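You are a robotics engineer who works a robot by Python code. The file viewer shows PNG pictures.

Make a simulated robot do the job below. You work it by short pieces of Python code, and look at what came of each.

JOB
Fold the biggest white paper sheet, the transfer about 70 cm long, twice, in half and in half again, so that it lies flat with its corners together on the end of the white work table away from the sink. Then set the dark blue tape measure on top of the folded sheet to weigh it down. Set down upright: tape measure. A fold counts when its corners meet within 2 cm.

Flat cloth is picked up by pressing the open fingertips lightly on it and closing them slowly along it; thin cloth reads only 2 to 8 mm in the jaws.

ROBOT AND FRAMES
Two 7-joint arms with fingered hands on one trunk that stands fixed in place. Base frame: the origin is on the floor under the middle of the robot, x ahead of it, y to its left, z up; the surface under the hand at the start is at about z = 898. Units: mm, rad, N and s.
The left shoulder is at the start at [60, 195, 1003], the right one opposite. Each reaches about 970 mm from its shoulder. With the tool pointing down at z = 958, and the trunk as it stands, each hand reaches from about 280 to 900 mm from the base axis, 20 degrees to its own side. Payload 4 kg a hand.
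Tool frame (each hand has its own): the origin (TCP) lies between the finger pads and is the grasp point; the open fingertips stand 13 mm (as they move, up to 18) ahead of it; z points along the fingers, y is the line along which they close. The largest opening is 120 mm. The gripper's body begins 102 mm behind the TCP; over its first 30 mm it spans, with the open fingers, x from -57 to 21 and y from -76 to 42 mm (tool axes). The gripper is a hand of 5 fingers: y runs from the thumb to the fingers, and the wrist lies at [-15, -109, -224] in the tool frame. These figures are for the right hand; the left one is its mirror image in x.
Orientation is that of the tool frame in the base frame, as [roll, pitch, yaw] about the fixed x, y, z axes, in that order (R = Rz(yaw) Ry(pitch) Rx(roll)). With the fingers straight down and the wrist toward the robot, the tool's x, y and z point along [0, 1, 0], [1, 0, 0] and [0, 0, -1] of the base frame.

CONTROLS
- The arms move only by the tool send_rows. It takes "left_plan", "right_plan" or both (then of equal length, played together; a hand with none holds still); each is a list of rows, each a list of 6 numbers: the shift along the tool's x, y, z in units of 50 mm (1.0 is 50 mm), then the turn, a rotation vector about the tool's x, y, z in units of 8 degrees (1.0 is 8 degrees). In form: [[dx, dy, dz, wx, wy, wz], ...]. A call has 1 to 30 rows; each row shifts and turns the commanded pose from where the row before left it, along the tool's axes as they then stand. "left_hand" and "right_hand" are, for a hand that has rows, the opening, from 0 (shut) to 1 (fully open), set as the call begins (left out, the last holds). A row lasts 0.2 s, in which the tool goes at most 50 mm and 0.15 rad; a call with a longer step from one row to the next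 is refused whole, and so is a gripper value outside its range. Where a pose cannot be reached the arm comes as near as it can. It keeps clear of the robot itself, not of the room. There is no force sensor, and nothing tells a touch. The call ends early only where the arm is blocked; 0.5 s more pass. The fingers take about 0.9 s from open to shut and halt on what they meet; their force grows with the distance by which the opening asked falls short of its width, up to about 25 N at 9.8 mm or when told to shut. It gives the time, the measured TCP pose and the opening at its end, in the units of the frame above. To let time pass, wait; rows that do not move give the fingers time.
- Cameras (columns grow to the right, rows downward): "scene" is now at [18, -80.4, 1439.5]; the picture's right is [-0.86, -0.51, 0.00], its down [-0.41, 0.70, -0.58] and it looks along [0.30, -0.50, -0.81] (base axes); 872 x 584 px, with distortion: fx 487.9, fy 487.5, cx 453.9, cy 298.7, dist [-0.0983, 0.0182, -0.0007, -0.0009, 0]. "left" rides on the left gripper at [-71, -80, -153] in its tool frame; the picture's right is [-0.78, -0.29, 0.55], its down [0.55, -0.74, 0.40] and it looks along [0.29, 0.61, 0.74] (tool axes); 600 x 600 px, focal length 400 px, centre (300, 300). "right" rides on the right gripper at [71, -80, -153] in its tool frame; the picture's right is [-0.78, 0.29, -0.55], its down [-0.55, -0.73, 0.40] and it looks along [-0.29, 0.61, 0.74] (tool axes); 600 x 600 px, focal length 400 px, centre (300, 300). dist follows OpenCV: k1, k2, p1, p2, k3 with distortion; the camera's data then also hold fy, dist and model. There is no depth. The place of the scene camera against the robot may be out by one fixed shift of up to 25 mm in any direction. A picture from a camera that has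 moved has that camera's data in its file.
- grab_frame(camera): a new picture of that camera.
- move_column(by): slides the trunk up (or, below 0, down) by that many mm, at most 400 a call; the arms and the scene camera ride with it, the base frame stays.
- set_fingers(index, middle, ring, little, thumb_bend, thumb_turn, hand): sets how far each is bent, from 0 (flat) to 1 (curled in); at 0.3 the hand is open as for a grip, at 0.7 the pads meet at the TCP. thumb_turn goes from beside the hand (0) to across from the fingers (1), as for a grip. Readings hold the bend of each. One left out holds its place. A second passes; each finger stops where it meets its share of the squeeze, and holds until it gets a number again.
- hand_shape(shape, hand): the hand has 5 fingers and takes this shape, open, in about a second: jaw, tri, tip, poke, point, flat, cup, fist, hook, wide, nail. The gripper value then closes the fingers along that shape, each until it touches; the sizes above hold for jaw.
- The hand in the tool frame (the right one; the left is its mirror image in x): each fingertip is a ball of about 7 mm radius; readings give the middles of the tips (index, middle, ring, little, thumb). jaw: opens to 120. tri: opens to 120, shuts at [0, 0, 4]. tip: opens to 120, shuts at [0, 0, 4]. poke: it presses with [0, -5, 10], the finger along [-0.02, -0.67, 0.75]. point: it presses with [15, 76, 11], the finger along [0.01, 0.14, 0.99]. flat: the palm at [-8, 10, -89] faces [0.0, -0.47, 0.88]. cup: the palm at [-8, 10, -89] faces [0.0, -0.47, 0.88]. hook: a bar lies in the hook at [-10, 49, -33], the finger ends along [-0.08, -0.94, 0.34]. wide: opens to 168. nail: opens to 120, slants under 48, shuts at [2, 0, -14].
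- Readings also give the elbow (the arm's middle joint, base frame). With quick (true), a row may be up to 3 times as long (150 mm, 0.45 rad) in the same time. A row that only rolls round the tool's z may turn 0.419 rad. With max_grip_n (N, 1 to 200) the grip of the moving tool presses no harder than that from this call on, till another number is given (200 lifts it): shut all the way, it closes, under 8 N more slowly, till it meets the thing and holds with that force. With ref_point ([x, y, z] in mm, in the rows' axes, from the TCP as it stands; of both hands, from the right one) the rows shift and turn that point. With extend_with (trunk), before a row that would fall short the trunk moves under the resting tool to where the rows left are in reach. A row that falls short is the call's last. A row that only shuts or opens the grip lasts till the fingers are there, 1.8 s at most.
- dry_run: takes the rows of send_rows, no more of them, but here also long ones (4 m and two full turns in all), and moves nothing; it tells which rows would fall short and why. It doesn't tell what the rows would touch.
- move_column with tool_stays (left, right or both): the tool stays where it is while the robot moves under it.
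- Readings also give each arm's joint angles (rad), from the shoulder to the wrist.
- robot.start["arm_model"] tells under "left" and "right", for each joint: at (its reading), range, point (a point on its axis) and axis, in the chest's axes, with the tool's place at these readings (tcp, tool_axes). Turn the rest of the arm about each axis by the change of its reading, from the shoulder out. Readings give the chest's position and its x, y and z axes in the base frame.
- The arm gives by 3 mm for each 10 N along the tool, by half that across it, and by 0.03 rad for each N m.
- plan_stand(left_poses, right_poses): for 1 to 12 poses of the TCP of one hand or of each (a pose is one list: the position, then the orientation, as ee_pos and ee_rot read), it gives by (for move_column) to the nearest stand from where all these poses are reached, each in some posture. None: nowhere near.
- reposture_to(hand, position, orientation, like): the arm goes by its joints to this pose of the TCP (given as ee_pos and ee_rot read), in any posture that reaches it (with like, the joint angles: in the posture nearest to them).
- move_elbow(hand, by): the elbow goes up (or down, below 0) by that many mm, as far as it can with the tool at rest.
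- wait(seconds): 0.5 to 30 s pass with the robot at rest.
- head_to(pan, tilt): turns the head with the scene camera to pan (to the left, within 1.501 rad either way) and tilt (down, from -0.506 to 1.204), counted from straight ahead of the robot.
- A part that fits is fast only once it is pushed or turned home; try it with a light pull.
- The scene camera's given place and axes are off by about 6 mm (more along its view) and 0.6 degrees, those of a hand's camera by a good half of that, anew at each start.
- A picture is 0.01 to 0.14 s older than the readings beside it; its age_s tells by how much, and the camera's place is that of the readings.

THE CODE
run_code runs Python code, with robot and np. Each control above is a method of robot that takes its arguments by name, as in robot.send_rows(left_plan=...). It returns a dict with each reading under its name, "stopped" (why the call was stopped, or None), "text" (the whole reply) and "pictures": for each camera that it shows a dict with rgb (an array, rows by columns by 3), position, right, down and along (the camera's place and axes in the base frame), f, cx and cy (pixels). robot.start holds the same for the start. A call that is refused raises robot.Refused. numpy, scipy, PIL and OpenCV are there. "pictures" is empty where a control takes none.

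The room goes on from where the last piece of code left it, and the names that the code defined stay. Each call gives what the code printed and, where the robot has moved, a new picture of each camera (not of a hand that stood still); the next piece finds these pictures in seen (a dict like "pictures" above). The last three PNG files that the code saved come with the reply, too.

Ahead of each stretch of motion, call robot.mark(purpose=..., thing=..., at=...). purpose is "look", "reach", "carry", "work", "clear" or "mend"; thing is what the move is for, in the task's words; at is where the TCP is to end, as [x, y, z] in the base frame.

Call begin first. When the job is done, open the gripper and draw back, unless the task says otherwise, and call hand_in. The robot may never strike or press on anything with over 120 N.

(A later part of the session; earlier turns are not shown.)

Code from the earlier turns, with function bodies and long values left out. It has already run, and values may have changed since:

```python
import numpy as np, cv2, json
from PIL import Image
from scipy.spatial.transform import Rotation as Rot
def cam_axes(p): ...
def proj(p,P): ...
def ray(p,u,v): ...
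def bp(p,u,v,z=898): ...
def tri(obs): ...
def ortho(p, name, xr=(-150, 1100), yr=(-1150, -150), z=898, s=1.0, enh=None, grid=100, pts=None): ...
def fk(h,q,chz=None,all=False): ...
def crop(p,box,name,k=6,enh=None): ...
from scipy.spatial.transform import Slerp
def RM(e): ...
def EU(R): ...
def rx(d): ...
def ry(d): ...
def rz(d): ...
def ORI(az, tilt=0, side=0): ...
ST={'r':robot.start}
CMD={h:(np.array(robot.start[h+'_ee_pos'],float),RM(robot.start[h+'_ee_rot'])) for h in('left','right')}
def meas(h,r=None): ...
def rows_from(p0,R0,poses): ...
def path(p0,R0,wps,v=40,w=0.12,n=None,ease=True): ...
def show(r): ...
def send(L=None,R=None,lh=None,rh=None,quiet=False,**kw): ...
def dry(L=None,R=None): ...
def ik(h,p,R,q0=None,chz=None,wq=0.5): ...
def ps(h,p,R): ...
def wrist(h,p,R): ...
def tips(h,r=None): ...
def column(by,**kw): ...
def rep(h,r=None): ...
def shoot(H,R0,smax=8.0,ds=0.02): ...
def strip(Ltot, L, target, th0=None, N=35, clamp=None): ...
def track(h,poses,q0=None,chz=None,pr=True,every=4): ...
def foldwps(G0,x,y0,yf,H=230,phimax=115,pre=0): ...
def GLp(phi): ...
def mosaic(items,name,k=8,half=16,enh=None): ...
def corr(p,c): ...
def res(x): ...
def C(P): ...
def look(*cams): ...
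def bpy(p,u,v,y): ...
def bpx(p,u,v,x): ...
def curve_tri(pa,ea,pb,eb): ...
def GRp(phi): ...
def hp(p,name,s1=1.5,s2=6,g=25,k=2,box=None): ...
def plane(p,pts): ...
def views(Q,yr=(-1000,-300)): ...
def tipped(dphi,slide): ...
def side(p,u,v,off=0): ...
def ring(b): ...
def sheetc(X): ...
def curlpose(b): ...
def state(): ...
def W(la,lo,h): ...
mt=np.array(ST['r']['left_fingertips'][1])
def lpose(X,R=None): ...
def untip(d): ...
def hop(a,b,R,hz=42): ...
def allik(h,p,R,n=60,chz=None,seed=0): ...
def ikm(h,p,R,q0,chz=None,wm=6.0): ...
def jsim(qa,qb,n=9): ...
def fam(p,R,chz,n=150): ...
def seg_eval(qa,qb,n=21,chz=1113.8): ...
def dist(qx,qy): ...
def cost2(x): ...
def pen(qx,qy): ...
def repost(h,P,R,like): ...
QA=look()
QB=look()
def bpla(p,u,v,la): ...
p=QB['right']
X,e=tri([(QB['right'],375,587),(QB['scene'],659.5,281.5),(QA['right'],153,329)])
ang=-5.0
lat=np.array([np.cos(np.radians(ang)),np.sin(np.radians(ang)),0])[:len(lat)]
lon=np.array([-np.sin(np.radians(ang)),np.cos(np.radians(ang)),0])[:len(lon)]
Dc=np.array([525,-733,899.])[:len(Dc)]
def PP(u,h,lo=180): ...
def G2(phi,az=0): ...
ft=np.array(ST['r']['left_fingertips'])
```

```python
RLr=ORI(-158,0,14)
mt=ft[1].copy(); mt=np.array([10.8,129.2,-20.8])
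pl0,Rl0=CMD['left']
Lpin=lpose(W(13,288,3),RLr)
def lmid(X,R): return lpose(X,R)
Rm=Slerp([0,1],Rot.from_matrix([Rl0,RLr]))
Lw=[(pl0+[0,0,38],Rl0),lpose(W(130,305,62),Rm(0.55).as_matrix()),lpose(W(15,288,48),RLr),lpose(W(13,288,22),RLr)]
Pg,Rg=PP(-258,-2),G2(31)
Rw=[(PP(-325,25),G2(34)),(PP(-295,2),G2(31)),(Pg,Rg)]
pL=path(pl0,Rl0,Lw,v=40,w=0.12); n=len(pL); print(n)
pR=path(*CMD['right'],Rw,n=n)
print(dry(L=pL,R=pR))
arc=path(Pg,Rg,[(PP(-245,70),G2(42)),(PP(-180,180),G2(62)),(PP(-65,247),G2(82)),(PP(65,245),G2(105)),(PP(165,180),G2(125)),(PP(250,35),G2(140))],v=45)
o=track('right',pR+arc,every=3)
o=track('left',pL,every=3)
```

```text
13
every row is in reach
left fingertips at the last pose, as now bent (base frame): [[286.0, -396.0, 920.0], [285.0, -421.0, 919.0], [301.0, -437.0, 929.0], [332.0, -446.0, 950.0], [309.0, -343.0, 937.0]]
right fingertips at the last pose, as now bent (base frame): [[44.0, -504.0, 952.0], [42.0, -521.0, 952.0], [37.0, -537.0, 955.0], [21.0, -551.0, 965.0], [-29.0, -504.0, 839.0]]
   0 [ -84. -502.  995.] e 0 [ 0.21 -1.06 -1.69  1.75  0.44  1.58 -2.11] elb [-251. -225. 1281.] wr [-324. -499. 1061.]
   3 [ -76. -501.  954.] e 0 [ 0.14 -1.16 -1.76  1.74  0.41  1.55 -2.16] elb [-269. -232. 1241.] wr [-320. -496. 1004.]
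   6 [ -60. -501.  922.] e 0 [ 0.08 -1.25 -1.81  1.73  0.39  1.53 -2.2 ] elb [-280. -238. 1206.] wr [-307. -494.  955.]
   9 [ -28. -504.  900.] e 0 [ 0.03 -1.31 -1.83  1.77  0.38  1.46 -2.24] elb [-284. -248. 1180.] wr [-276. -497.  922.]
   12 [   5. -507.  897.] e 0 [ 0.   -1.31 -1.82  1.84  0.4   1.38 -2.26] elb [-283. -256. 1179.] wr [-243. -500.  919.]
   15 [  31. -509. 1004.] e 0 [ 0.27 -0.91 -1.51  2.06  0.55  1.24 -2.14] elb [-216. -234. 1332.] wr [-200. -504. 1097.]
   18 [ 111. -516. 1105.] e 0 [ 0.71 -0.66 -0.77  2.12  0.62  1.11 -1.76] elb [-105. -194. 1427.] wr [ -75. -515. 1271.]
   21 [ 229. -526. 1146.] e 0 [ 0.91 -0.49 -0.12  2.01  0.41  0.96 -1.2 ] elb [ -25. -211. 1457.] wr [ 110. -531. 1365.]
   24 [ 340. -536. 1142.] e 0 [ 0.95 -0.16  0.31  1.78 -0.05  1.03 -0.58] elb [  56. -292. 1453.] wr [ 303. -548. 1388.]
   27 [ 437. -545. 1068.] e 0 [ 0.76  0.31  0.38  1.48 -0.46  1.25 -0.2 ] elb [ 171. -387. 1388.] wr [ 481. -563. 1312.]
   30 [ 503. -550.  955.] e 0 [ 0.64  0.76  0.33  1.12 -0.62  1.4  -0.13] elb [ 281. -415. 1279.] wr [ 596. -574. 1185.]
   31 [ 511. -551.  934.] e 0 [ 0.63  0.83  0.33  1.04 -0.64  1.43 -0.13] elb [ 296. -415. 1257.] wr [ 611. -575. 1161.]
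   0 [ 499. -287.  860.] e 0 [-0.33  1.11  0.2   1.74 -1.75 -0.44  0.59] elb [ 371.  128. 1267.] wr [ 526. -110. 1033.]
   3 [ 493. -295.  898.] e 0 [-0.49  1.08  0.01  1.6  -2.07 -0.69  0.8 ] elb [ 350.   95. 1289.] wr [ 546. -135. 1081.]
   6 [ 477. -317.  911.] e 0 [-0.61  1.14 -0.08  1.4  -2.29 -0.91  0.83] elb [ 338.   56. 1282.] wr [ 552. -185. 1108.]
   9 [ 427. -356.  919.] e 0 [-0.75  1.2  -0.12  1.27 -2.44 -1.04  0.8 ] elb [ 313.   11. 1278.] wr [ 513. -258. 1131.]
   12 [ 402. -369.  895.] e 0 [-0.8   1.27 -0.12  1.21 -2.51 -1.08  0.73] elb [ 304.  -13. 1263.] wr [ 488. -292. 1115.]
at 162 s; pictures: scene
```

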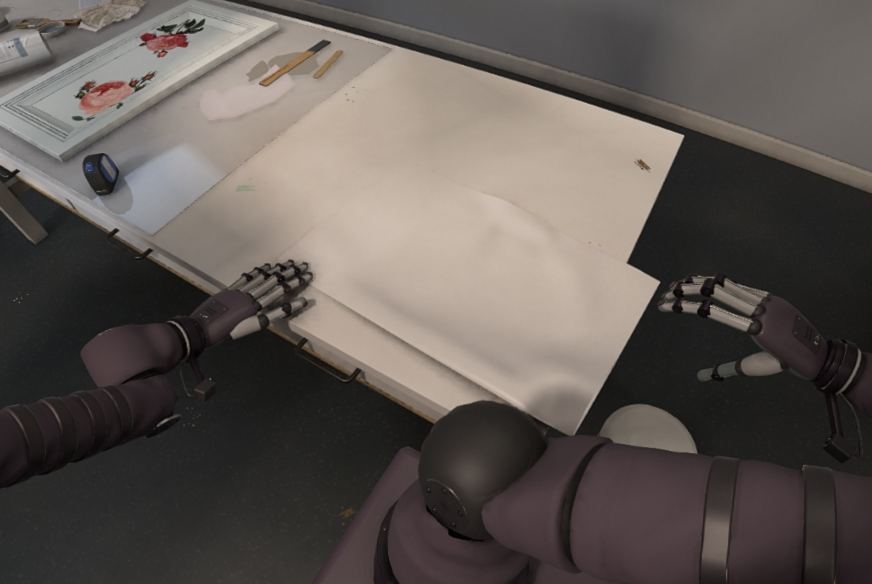

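```python
robot.mark(purpose='reach',thing='overhanging end of the folded transfer sheet',at=[float(v) for v in Pg])
r=send(L=pL,R=pR,rh=0.55)
rep('left'); rep('right')
print([sheetc(t).tolist() for t in tips('left')]); print([sheetc(t).tolist() for t in tips('right')])
```

```text
left [ 400.2 -368.   898.3] [ 3.14  -0.245 -1.183] w 114.1 err [-1.7  1.4  3.6] 0.2 q [-0.82  1.25 -0.16  1.24 -2.48 -1.09  0.7 ] elb [ 300.  -11. 1269.]
right [   4.1 -506.8  896.2] [ 2.111e+00 -2.000e-03  1.483e+00] w 64.3 err [-0.6 -0.  -0.8] 0.1 q [-0.01 -1.26 -1.87  1.83  0.44  1.4  -2.31] elb [-277. -266. 1192.]
clock 166.2 chest [0.1, -2.0, 1113.4] stopped None
left [ 400.2 -368.   898.3] err [-1.7  1.4  3.6] w 114.1 tipz [921.6 914.7 931.  950.7 938.4] tool [[-12.8, 116.7, -27.0], [10.0, 124.9, -14.2], [-47.7, 75.4, -53.1]]
right [   4.1 -506.8  896.2] err [-0.6 -0.  -0.8] w 64.3 tipz [928.7 928.8 930.9 941.6 859.1] tool [[6.4, 40.2, 3.9], [-10.5, 41.1, 5.1], [0.3, -40.7, 4.3]]
[[11.4, 316.3, 22.6], [15.7, 290.1, 15.7], [29.6, 275.2, 32.0], [60.6, 269.3, 51.7], [29.8, 370.9, 39.4]]
[[-234.6, 186.3, 29.7], [-233.1, 169.4, 29.8], [-237.3, 153.2, 31.9], [-249.5, 137.4, 42.6], [-275.9, 180.3, -39.9]]
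at 166 s; pictures: scene, right, left
```

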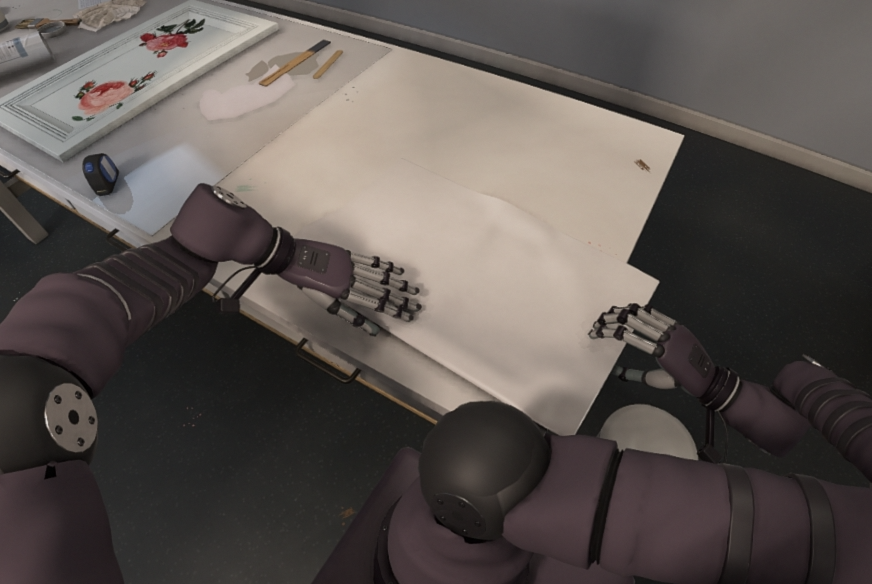

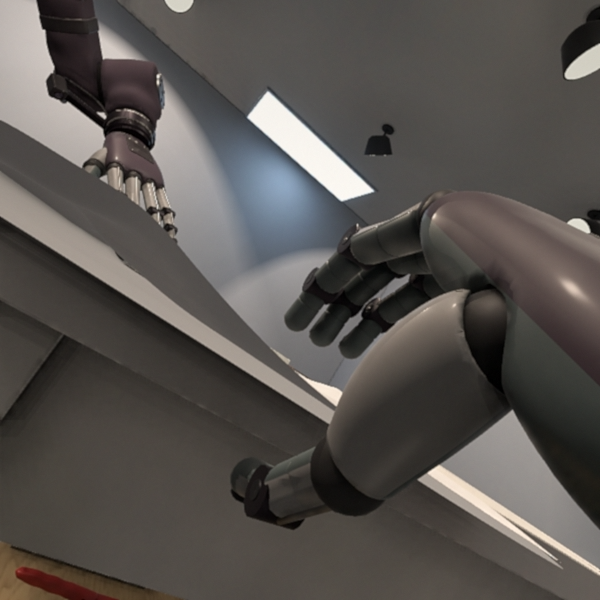

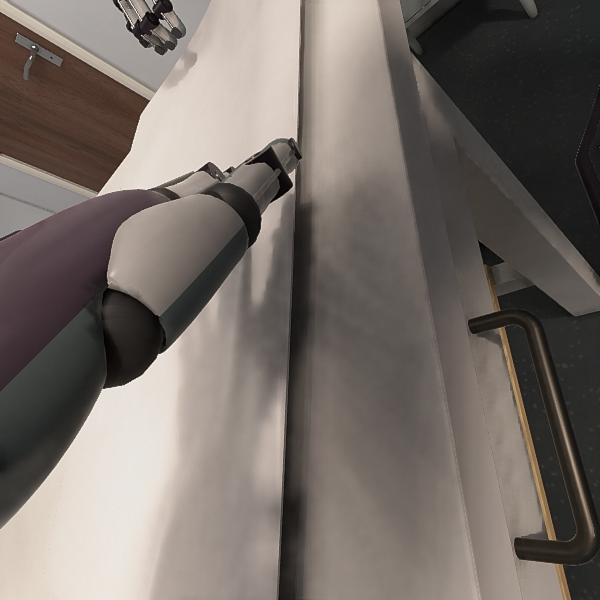

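```python
print(ST['r']['left_bend'])
robot.mark(purpose='work',thing='second fold of the transfer sheet',at=[float(v) for v in Pg])
Lpin=lpose(W(14,287,3),RLr)
pL=path(*CMD['left'],[Lpin],n=4)
r=send(L=pL,R=[CMD['right']]*8,rh=0.0,max_grip_n=12)
rep('left'); rep('right')
print([sheetc(t).tolist() for t in tips('left')]); print([sheetc(t).tolist() for t in tips('right')])
```

```text
[0.0, 0.01, 0.0, 0.0, 0.34, 0.0]
left [ 400.7 -370.   879.8] [ 3.125 -0.244 -1.18 ] w 0.0 err [-2.1  0.5  4.1] 0.9 q [-0.81  1.29 -0.15  1.22 -2.46 -1.08  0.68] elb [ 304.  -17. 1257.]
right [   4.1 -506.6  896.5] [ 2.111e+00 -2.000e-03  1.483e+00] w 4.5 err [-0.6  0.2 -0.5] 0.1 q [-0.01 -1.26 -1.87  1.83  0.44  1.41 -2.31] elb [-277. -266. 1192.]
clock 168.4 chest [0.0, -1.7, 1113.5] stopped None
left [ 400.7 -370.   879.8] err [-2.1  0.5  4.1] w 0.0 tipz [905.4 905.6 914.2 933.5 921. ] tool [[-11.8, 117.8, -27.4], [11.6, 130.1, -21.5], [-47.7, 75.4, -53.1]]
right [   4.1 -506.6  896.5] err [-0.6  0.2 -0.5] w 4.5 tipz [897.9 899.1 904.  914.4 881. ] tool [[5.8, 5.4, 6.4], [-11.4, 5.9, 4.7], [0.2, -15.7, 4.0]]
[[11.8, 313.3, 6.4], [11.9, 286.2, 6.6], [30.7, 273.5, 15.2], [61.9, 267.7, 34.5], [31.0, 369.3, 22.0]]
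[[-250.4, 185.9, -1.1], [-251.6, 168.7, 0.1], [-253.9, 152.8, 5.0], [-266.4, 137.5, 15.4], [-263.3, 180.4, -18.0]]
at 168 s; pictures: scene, right, left
```

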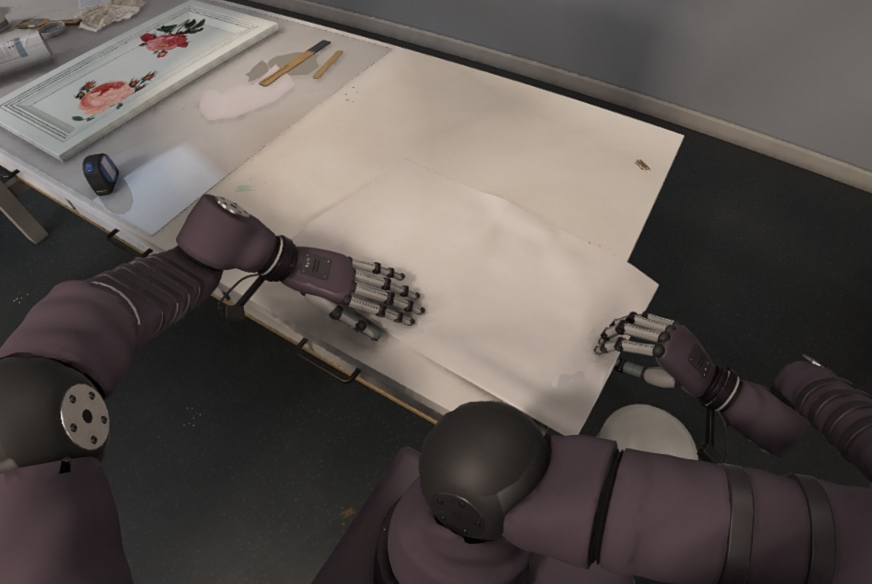

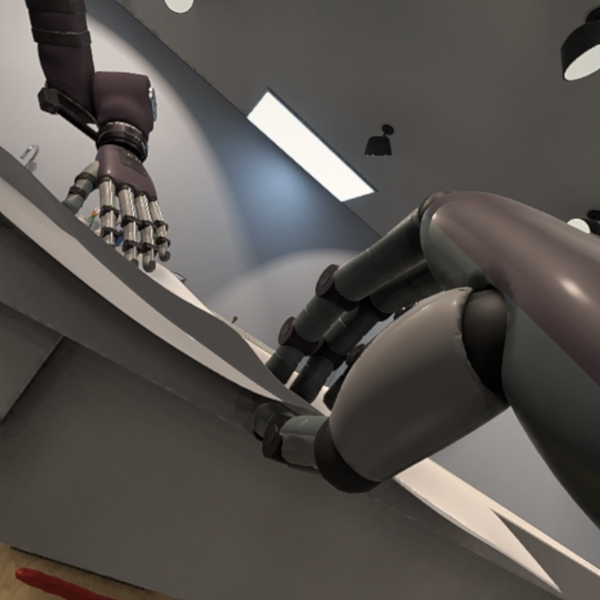

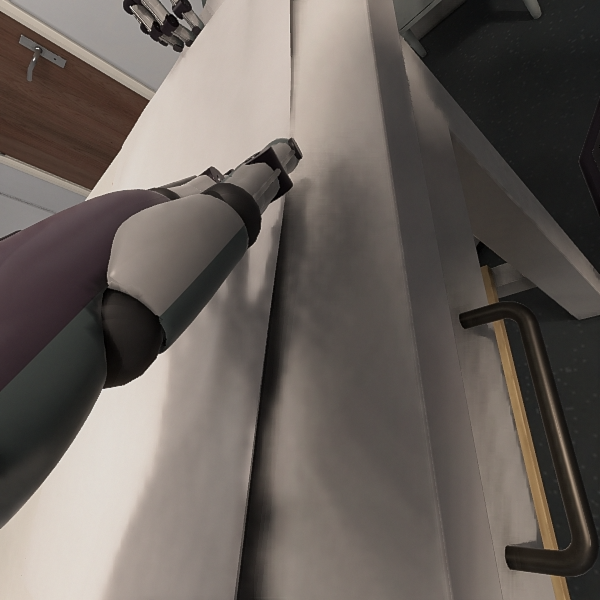

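```python
co=np.array([0,-4.5,5.])
def arcpose(th,phi,rad=255,lo=180):
    R=G2(phi); t=np.radians(th)
    return (W(-1-rad*np.cos(t),lo,rad*np.sin(t))-R@co,R)
print(sheetc(CMD['right'][0]+CMD['right'][1]@co))
keys=[arcpose(10,34,255),arcpose(25,41,254.5),arcpose(45,53,254),arcpose(68,70,254),arcpose(90,89,254)]
pR=path(*CMD['right'],keys,v=34,w=0.1); n=len(pR); print(n)
Lpin=lpose(W(14.5,287,0.5),RLr)
print(dry(R=pR))
robot.mark(purpose='work',thing='second fold of the transfer sheet',at=[float(v) for v in keys[-1][0]])
r=send(L=[Lpin]*n,R=pR)
rep('left'); rep('right')
print([sheetc(t).tolist() for t in tips('left')]); print([sheetc(t).tolist() for t in tips('right')])
```

```text
[-256.   180.    -8.4]
14
every row is in reach
right fingertips at the last pose, as now bent (base frame): [[268.0, -523.0, 1152.0], [267.0, -542.0, 1153.0], [263.0, -556.0, 1158.0], [263.0, -572.0, 1173.0], [250.0, -528.0, 1154.0]]
left [ 402.3 -370.3  878.7] [ 3.106 -0.246 -1.174] w 0.0 err [-1.   0.2  5.5] 2.0 q [-0.8   1.29 -0.15  1.21 -2.45 -1.09  0.68] elb [ 307.  -16. 1260.]
right [ 265.6 -528.5 1156.9] [3.121e+00 1.000e-03 1.482e+00] w 0.0 err [ 0.4  1.1 -1.2] 0.2 q [ 1.08 -0.44  0.09  1.94  0.47  0.98 -1.16] elb [   9. -213. 1462.]
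clock 173.5 chest [0.6, -2.0, 1112.6] stopped None
left [ 402.3 -370.3  878.7] err [-1.   0.2  5.5] w 0.0 tipz [905.  905.2 915.4 934.2 921.2] tool [[-12.5, 116.6, -26.1], [10.7, 127.7, -20.1], [-47.7, 75.4, -53.1]]
right [ 265.6 -528.5 1156.9] err [ 0.4  1.1 -1.2] w 0.0 tipz [1151.2 1152.5 1157.2 1171.8 1153. ] tool [[6.9, 1.6, 5.7], [-11.9, 2.1, 4.5], [0.4, -13.4, 3.6]]
[[14.8, 314.1, 6.0], [15.9, 287.7, 6.2], [33.0, 273.6, 16.4], [64.5, 268.0, 35.2], [33.3, 369.4, 22.2]]
[[5.5, 188.0, 252.2], [5.9, 169.2, 253.5], [3.2, 154.3, 258.2], [5.4, 139.2, 272.8], [-9.6, 181.5, 254.0]]
at 174 s; pictures: scene, right
```

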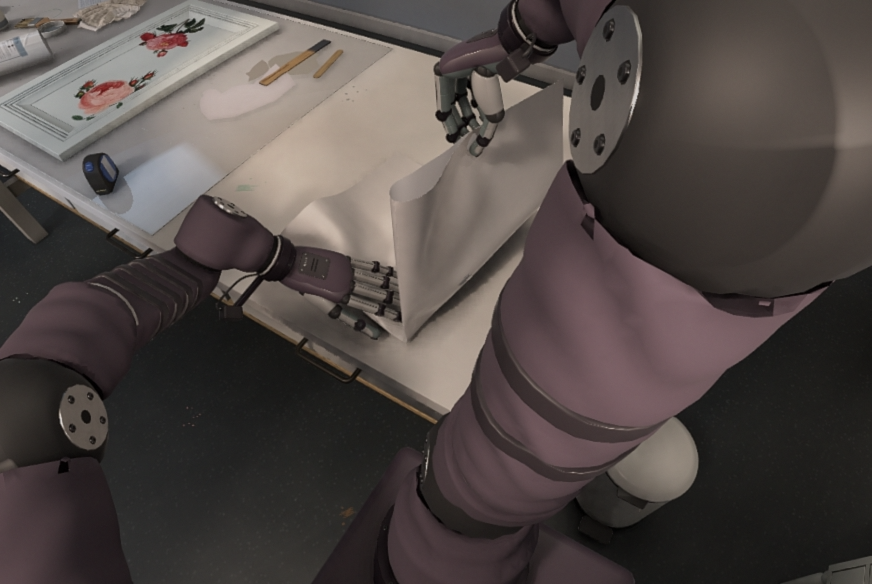

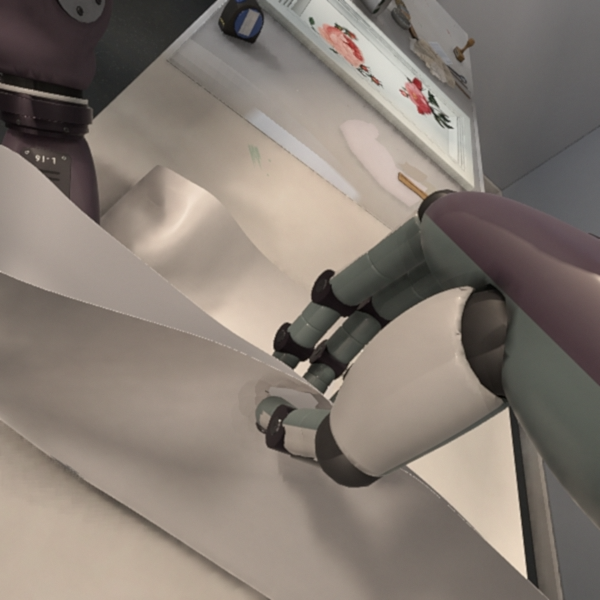

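```python
QC=look()
crop(QC['scene'],(260,60,600,360),'a.png',k=4,enh=(60,210))
Image.fromarray(QC['left']['rgb']).resize((1000,1000),Image.BICUBIC).save('b.png')
crop(QC['right'],(0,130,600,600),'c.png',k=2,enh=(60,220))
```

```text
at 174 s; pictures: a.png, b.png, c.png
```

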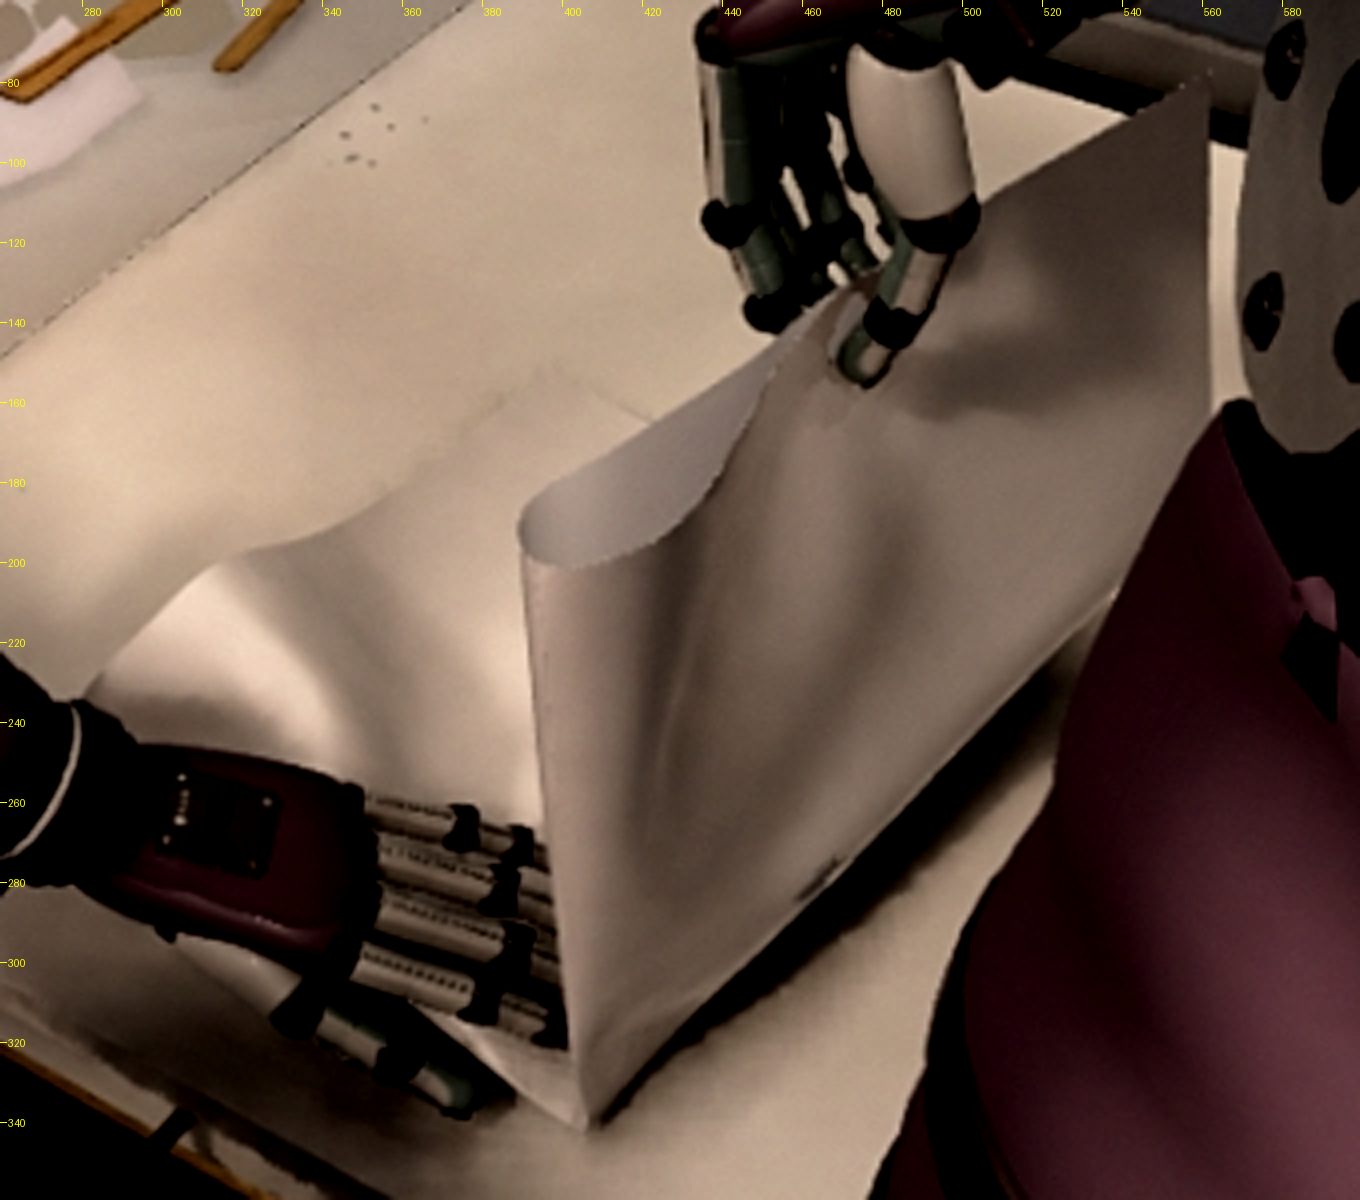

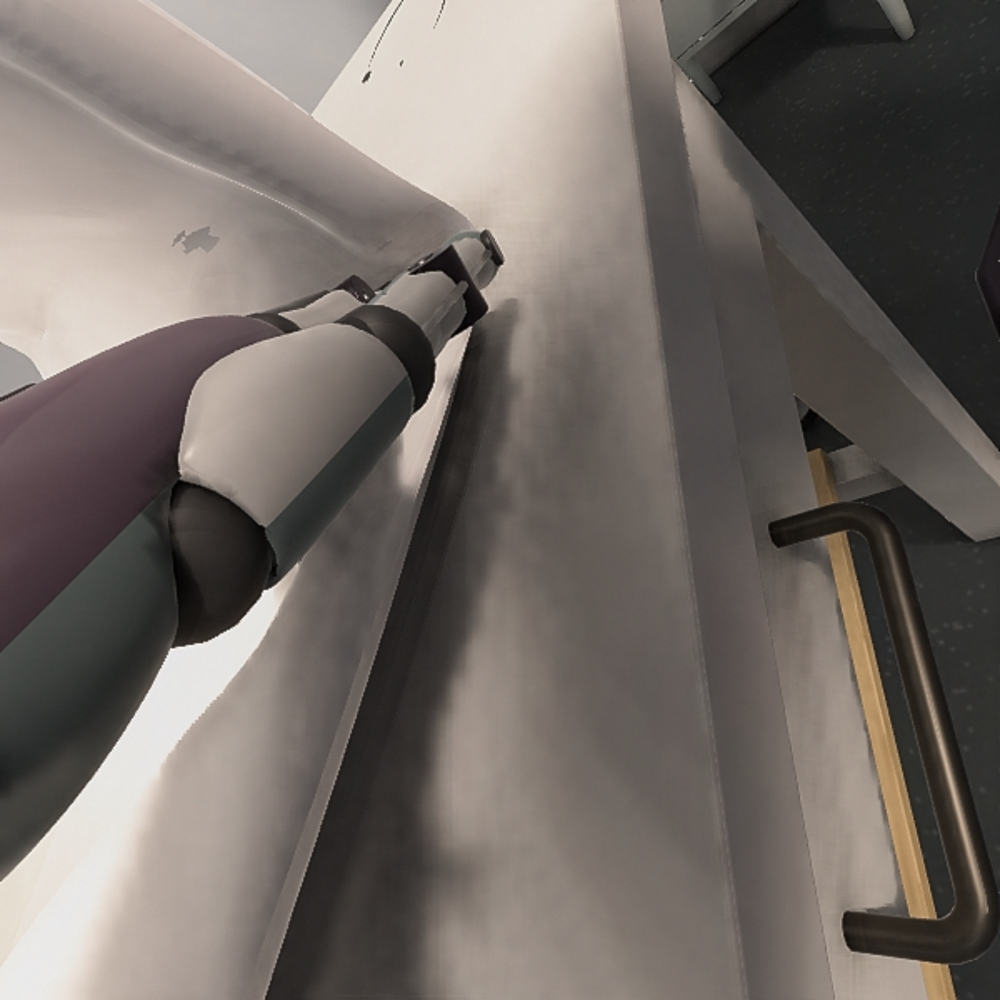

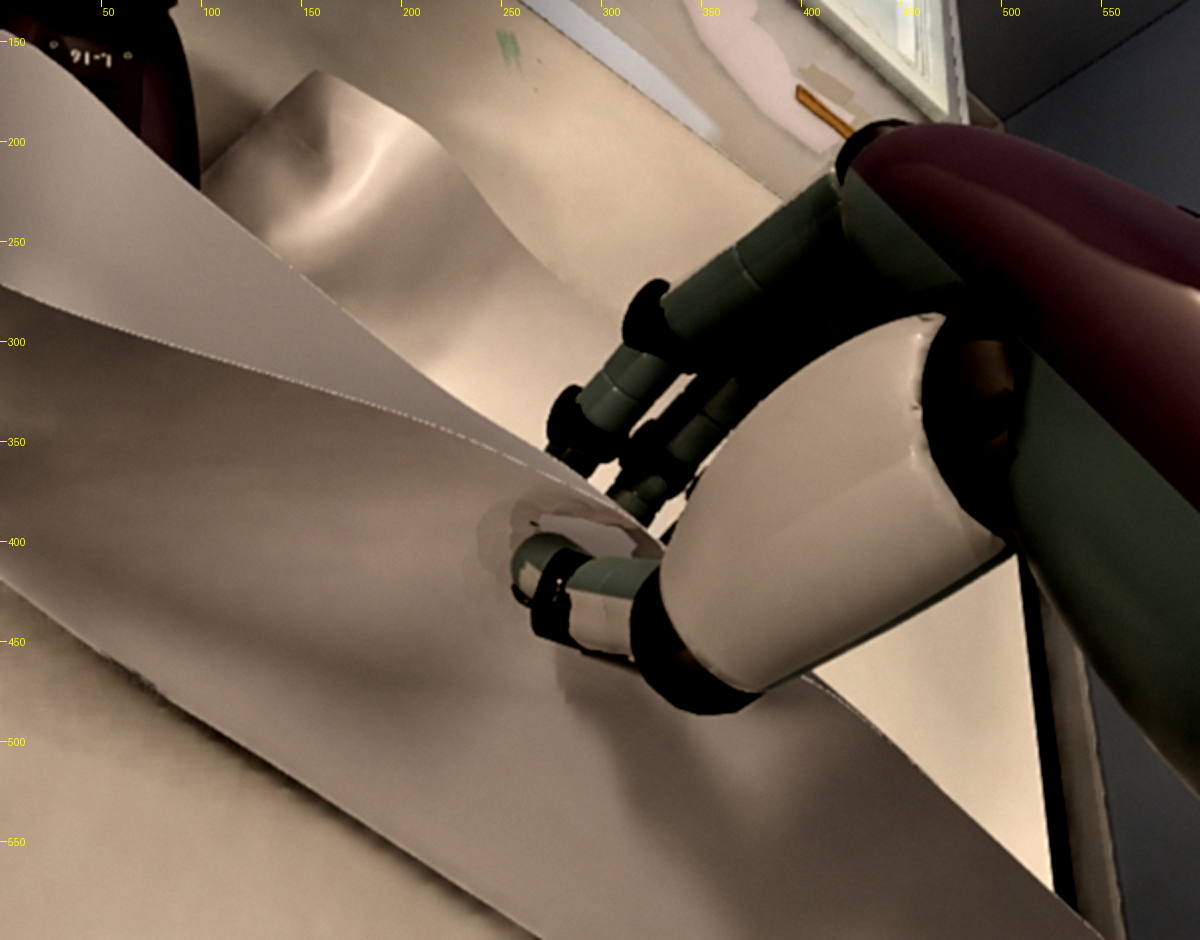

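```python
s_=QC['scene']; r_=QC['right']; l_=QC['left']
for uv in [(406,342),(430,318),(465,285),(500,249),(538,208)]:
    print('fold',uv,[sheetc(bp(s_,*uv,z=z)).tolist() for z in (899,909,919)])
for uv in [(0,420),(70,472),(170,535),(270,599)]:
    print('foldR',uv,[sheetc(bp(r_,*uv,z=z)).tolist() for z in (899,909,919)])
print('D',[sheetc(bp(s_,397,151,z=z)).tolist() for z in (899,909,919)])
print('A',[sheetc(bp(r_,158,165,z=z)).tolist() for z in (899,919,939,959)])
X,e=tri([(r_,205,190),(s_,314,200)]); print('bump',sheetc(X),e)
for uv in [(390,193),(562,79)]:
    print('top',uv,[sheetc(bp(s_,*uv,z=z)).tolist() for z in (1165,1175,1185)])
for uv in [(265,995),(350,740),(468,340)]:
    u,v=uv[0]*.6,uv[1]*.6
    print('L',[sheetc(bp(l_,u,v,z=z)).tolist() for z in (899,919,939)])
```

```text
fold (406, 342) [[-2.8, 343.6, 0.0], [-7.1, 347.9, 10.0], [-11.4, 352.1, 20.0]]
fold (430, 318) [[-6.5, 287.4, 0.0], [-10.7, 292.5, 10.0], [-14.9, 297.6, 20.0]]
fold (465, 285) [[-14.7, 201.6, 0.0], [-18.8, 208.1, 10.0], [-22.9, 214.5, 20.0]]
fold (500, 249) [[-20.1, 100.7, 0.0], [-24.1, 108.7, 10.0], [-28.1, 116.7, 20.0]]
fold (538, 208) [[-24.3, -28.8, 0.0], [-28.2, -18.8, 10.0], [-32.2, -8.8, 20.0]]
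foldR (0, 420) [[-14.2, 295.1, 0.0], [-15.8, 294.1, 10.0], [-17.5, 293.1, 20.0]]
foldR (70, 472) [[-27.3, 226.6, 0.0], [-28.6, 227.3, 10.0], [-29.9, 227.9, 20.0]]
foldR (170, 535) [[-39.9, 124.0, 0.0], [-40.9, 127.1, 10.0], [-41.9, 130.2, 20.0]]
foldR (270, 599) [[-55.1, 6.8, 0.0], [-55.7, 12.8, 10.0], [-56.4, 18.8, 20.0]]
D [[299.5, -7.7, 0.0], [290.5, 2.0, 10.0], [281.5, 11.7, 20.0]]
A [[327.6, 343.5, 0.0], [307.7, 339.1, 20.0], [287.7, 334.6, 40.0], [267.7, 330.2, 60.0]]
bump [229.1 271.4 110.7] [array([ 0.5, -0.6]), array([0.3, 0.4])]
top (390, 193) [[19.1, 313.9, 266.0], [11.2, 321.9, 276.0], [3.3, 329.9, 286.0]]
top (562, 79) [[-26.4, -21.0, 266.0], [-33.1, -4.0, 276.0], [-39.7, 12.9, 286.0]]
L [[225.4, 272.8, 0.0], [212.7, 311.5, 20.0], [200.1, 350.2, 40.0]]
L [[155.6, 301.9, 0.0], [155.8, 335.3, 20.0], [155.9, 368.7, 40.0]]
L [[36.3, 342.7, 0.0], [58.2, 368.6, 20.0], [80.2, 394.5, 40.0]]
at 174 s; pictures: none, as the robot has not moved
```

```python
pR1=path(*CMD['right'],[arcpose(100,97,254),arcpose(112,106,254)],n=4)
pR2=path(*pR1[-1],[arcpose(120,112,254),arcpose(135,122,254)],n=9)
RL2=ORI(-135,5,8)
pL2=path(*CMD['left'],[lpose(W(30,296,22),RLr),lpose(W(62,345,45),ORI(-150,0,12)),lpose(W(70,410,60),RL2)],n=9)
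pL=[CMD['left']]*4+pL2; pR=pR1+pR2
print(dry(L=pL,R=pR))
o=track('right',pR,every=4); o=track('left',pL,every=4)
```

```text
every row is in reach
left fingertips at the last pose, as now bent (base frame): [[344.0, -281.0, 959.0], [352.0, -305.0, 957.0], [374.0, -313.0, 964.0], [408.0, -310.0, 980.0], [347.0, -223.0, 977.0]]
right fingertips at the last pose, as now bent (base frame): [[445.0, -538.0, 1074.0], [444.0, -557.0, 1075.0], [444.0, -572.0, 1081.0], [452.0, -588.0, 1092.0], [433.0, -544.0, 1084.0]]
   0 [ 283. -531. 1157.] e 0 [ 1.1  -0.38  0.17  1.91  0.39  0.97 -1.06] elb [  21. -226. 1464.] wr [ 182. -537. 1385.]
   4 [ 368. -539. 1135.] e 0 [ 1.1  -0.11  0.5   1.74 -0.06  1.   -0.55] elb [  73. -303. 1450.] wr [ 329. -550. 1381.]
   8 [ 412. -542. 1110.] e 0 [ 1.02  0.1   0.57  1.62 -0.32  1.11 -0.31] elb [ 112. -357. 1423.] wr [ 408. -557. 1358.]
   12 [ 446. -545. 1080.] e 0 [ 0.92  0.29  0.58  1.49 -0.48  1.22 -0.18] elb [ 155. -392. 1391.] wr [ 471. -563. 1328.]
   0 [ 403. -371.  873.] e 0 [-0.82  1.3  -0.16  1.2  -2.46 -1.07  0.68] elb [ 303.  -21. 1253.] wr [ 489. -293. 1094.]
   4 [ 412. -368.  885.] e 0 [-0.81  1.29 -0.17  1.18 -2.47 -1.11  0.7 ] elb [ 304.  -19. 1255.] wr [ 498. -291. 1106.]
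   8 [ 447. -291.  919.] e 0 [-0.74  1.1  -0.21  1.41 -2.46 -1.06  0.72] elb [ 309.   36. 1308.] wr [ 525. -207. 1140.]
   12 [ 436. -211.  922.] e 0 [-0.64  0.9  -0.2   1.75 -2.37 -0.93  0.71] elb [ 304.   99. 1351.] wr [ 514. -109. 1135.]
at 174 s; pictures: scene
```

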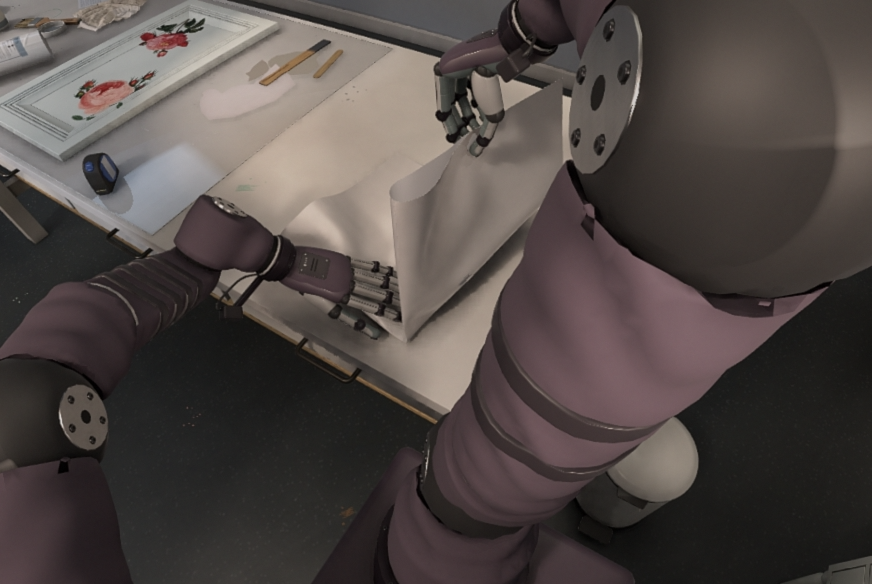

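```python
robot.mark(purpose='work',thing='second fold of the transfer sheet',at=[float(v) for v in pR[-1][0]])
r=send(L=pL,R=pR)
rep('right')
QD=look()
crop(QD['scene'],(230,60,600,380),'a.png',k=3,enh=(60,210))
```

```text
left [ 437.  -211.3  924.8] [ 3.053 -0.136 -0.774] w 0.0 err [ 1.3 -0.2  2.6] 0.2 q [-0.64  0.89 -0.21  1.75 -2.37 -0.94  0.71] elb [ 301.  101. 1354.]
right [ 446.1 -545.2 1080.3] [-2.583 -0.003  1.483] w 0.0 err [-0.   0.2 -0.2] 0.2 q [ 0.94  0.28  0.6   1.51 -0.48  1.22 -0.17] elb [ 153. -391. 1393.]
clock 177.2 chest [3.4, -1.0, 1113.0] stopped None
right [ 446.1 -545.2 1080.3] err [-0.   0.2 -0.2] w 0.0 tipz [1074.6 1075.3 1080.7 1091.7 1084.4] tool [[6.9, 1.6, 5.7], [-11.9, 2.1, 4.5], [0.4, -13.4, 3.6]]
at 177 s; pictures: scene, right, left, a.png
```

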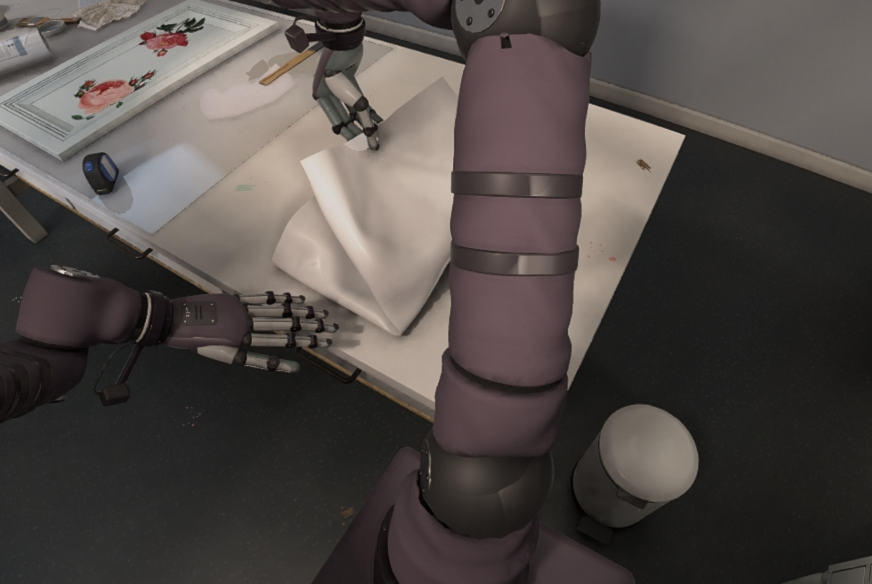

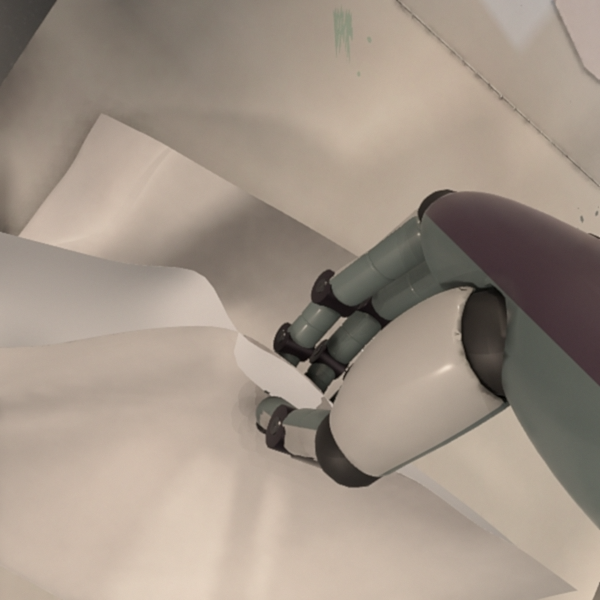

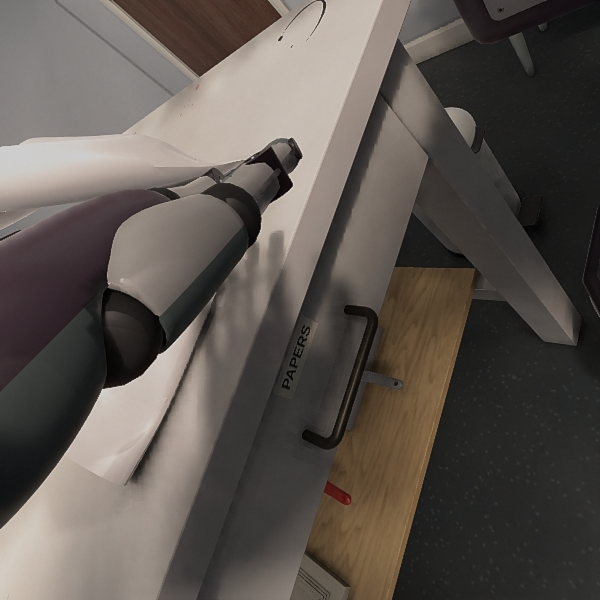

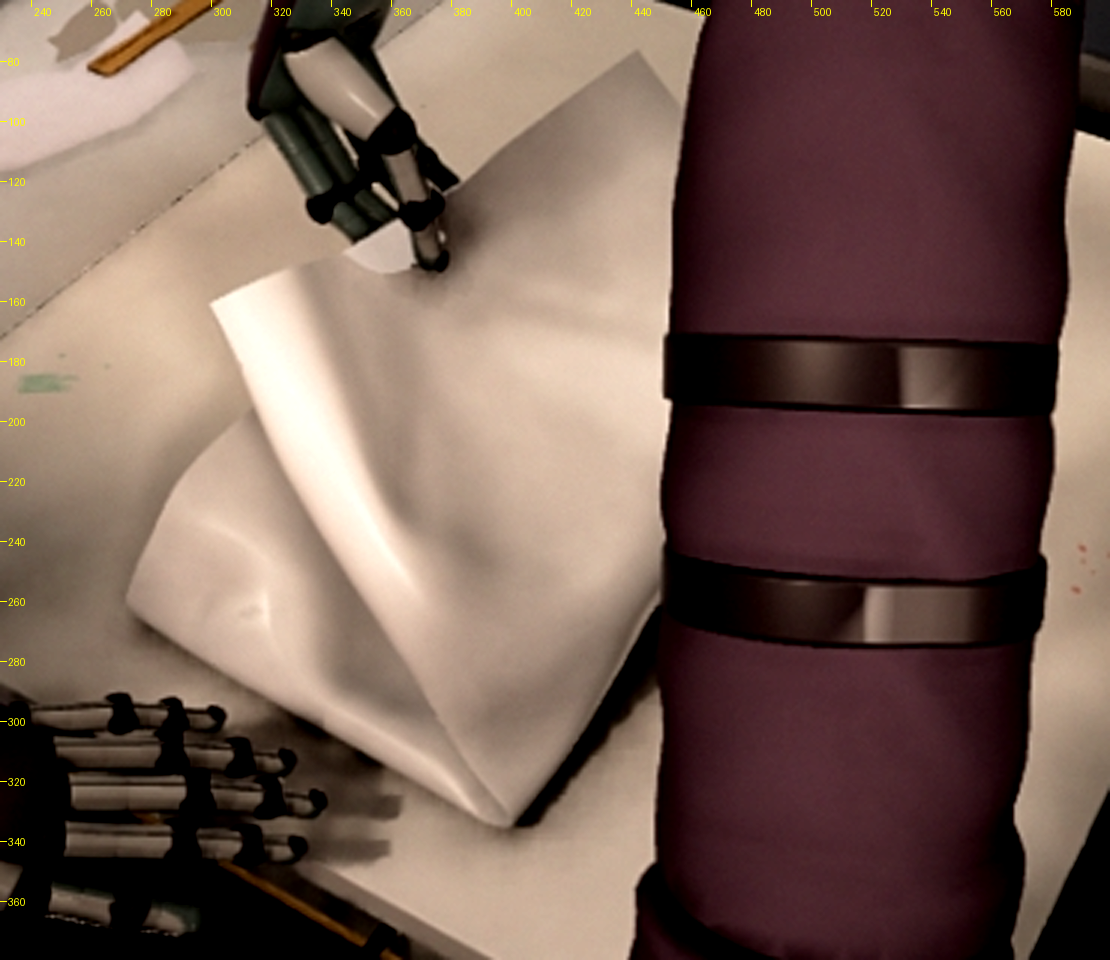

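```python
s_=QD['scene']; r_=QD['right']; l_=QD['left']
X,e=tri([(s_,271.5,260),(r_,101,113),(l_,126,486)]); print('A',sheetc(X),e)
X,e=tri([(s_,442,76),(r_,577,590)]); print('Ctop',sheetc(X),e)
print('kink',[sheetc(bp(s_,399,335,z=z)).tolist() for z in (899,909,919)])
print('B',[sheetc(bp(s_,300,160,z=z)).tolist() for z in (1070,1090,1110)])
for uv in [(420,305),(450,258)]:
    print('fold',uv,[sheetc(bp(s_,*uv,z=z)).tolist() for z in (899,909,919,929)])
for uv in [(170,150),(260,198),(350,252)]:
    print('ADedge',uv,[sheetc(bp(r_,*uv,z=z)).tolist() for z in (899,919,939,959)])
for uv in [(290,218),(313,196)]:
    print('ADedge s',uv,[sheetc(bp(s_,*uv,z=z)).tolist() for z in (899,919,939,959)])
crop(r_,(300,380,600,600),'a.png',k=4,enh=(120,220))
crop(l_,(0,100,320,520),'b.png',k=3,enh=(40,240))
```

```text
A [274.3 359.2  13.1] [array([0.2, 2.3]), array([1.9, 2.1]), array([-5.7,  2. ])]
Ctop [176.1  -0.3 210.2] [array([-0.1,  0.8]), array([2.8, 1.6])]
kink [[14.2, 340.3, 0.0], [9.7, 344.5, 10.0], [5.2, 348.8, 20.0]]
B [[254.0, 259.5, 171.0], [231.4, 274.6, 191.0], [208.9, 289.7, 211.0]]
fold (420, 305) [[22.0, 276.9, 0.0], [17.4, 282.2, 10.0], [12.7, 287.4, 20.0], [8.1, 292.7, 30.0]]
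fold (450, 258) [[39.8, 168.7, 0.0], [34.9, 175.6, 10.0], [30.0, 182.6, 20.0], [25.1, 189.5, 30.0]]
ADedge (170, 150) [[286.8, 309.9, 0.0], [281.8, 306.6, 20.0], [276.7, 303.4, 40.0], [271.7, 300.1, 60.0]]
ADedge (260, 198) [[300.6, 228.2, 0.0], [294.8, 229.5, 20.0], [289.0, 230.9, 40.0], [283.1, 232.2, 60.0]]
ADedge (350, 252) [[312.0, 129.7, 0.0], [305.5, 136.7, 20.0], [299.0, 143.6, 40.0], [292.5, 150.5, 60.0]]
ADedge s (290, 218) [[338.4, 260.2, 0.0], [319.2, 271.3, 20.0], [300.1, 282.3, 40.0], [280.9, 293.4, 60.0]]
ADedge s (313, 196) [[345.5, 192.9, 0.0], [326.1, 206.0, 20.0], [306.8, 219.2, 40.0], [287.4, 232.3, 60.0]]
at 177 s; pictures: a.png, b.png
```

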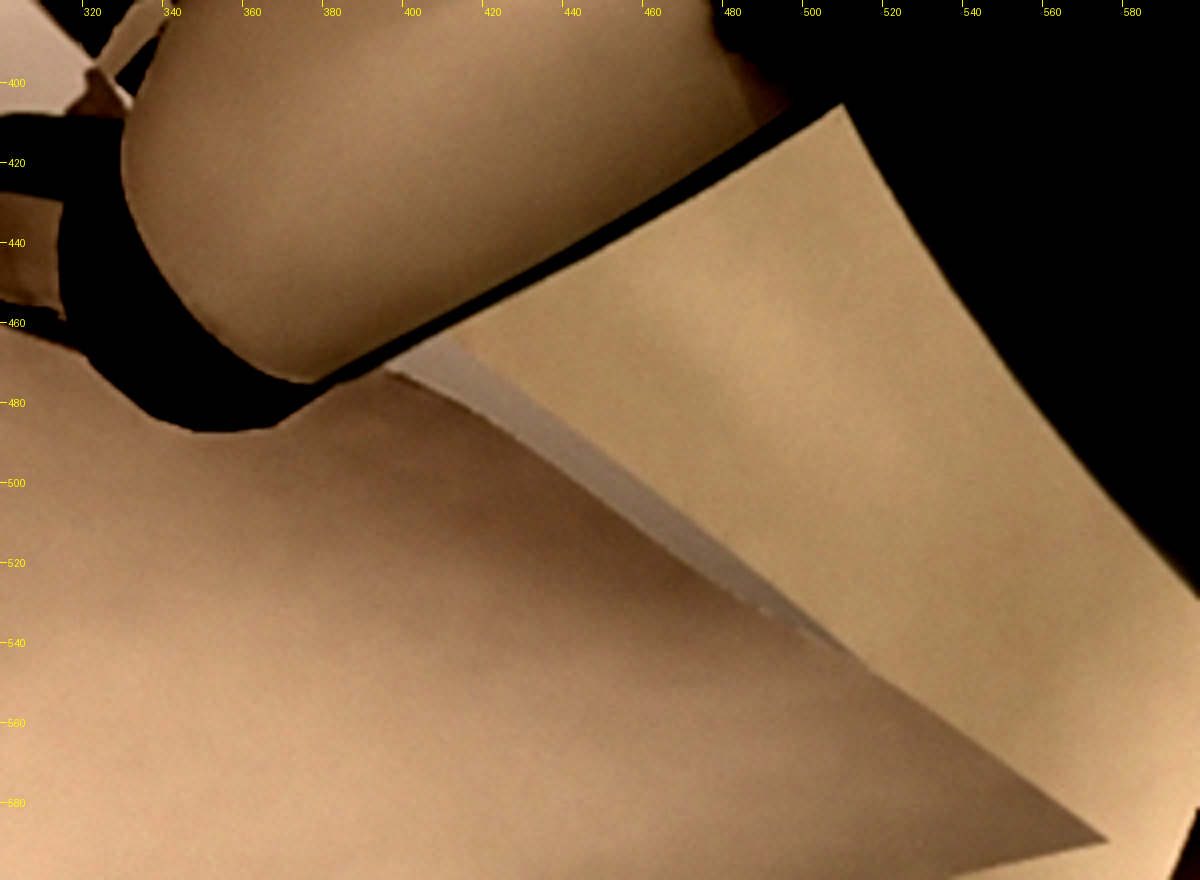

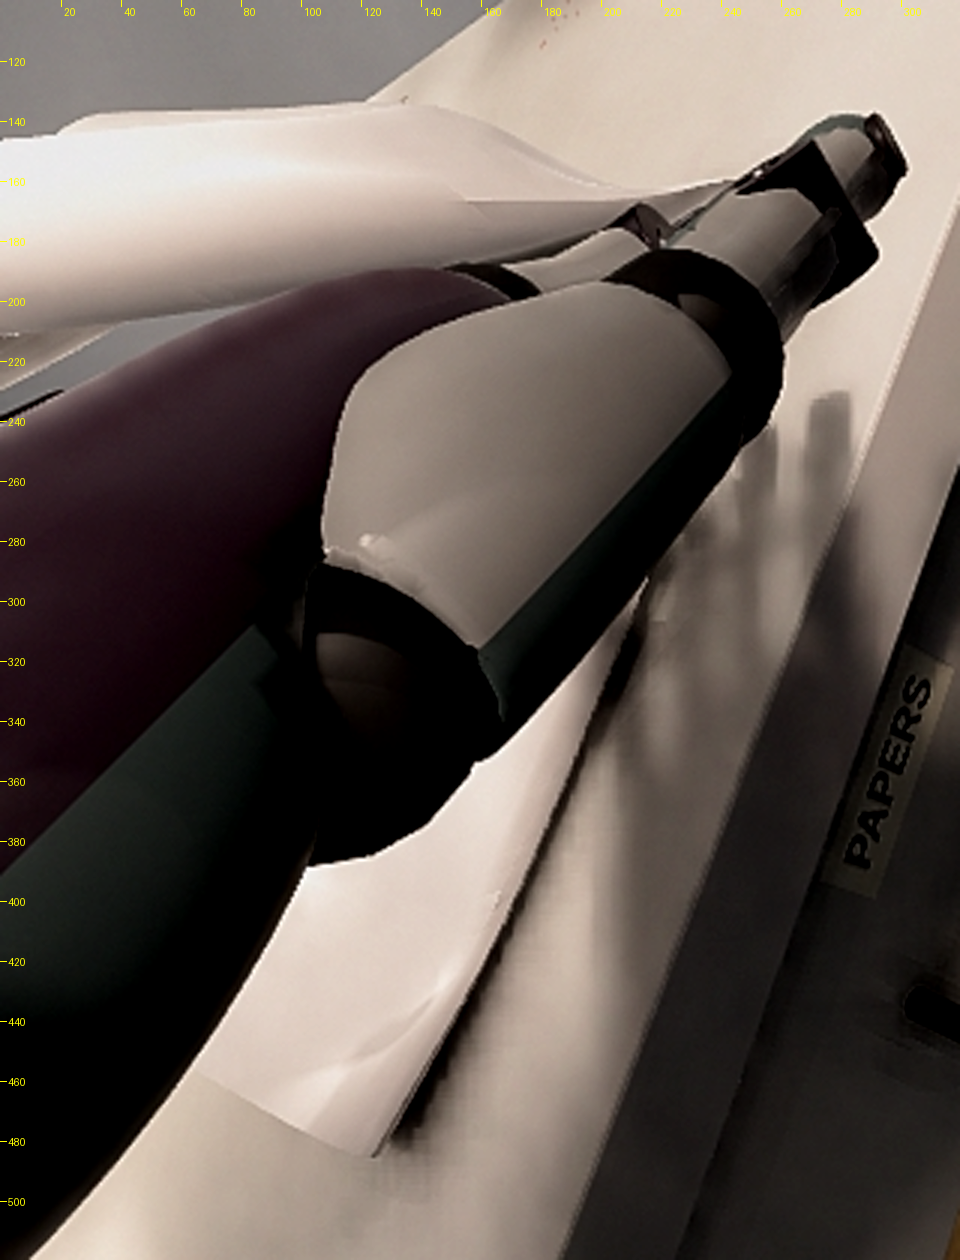

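```python
for nm,p,uv in [('s',s_,(271.5,260)),('r',r_,(101,113)),('l',l_,(126,486))]:
    print(nm,[sheetc(bp(p,*uv,z=z)).tolist() for z in (899,909,919)])
crop(s_,(350,270,450,350),'a.png',k=12,enh=(60,210))
crop(s_,(255,140,375,290),'b.png',k=8,enh=(90,240))
crop(QC['scene'],(350,270,450,350),'c.png',k=12,enh=(60,210))
for nm,p in [('s',s_),('r',r_),('l',l_)]: print(nm,sheetc(np.array(p['position'])))
```

```text
s [[289.8, 350.5, 0.0], [281.0, 354.6, 10.0], [272.2, 358.7, 20.0]]
r [[277.7, 365.2, 0.0], [275.4, 362.0, 10.0], [273.1, 358.8, 20.0]]
l [[281.0, 341.3, 0.0], [272.2, 360.0, 10.0], [263.3, 378.7, 20.0]]
s [-274.9  614.2  640.7]
r [197.7 252.1 352.7]
l [138.7 641.3 160.4]
at 177 s; pictures: a.png, b.png, c.png
```

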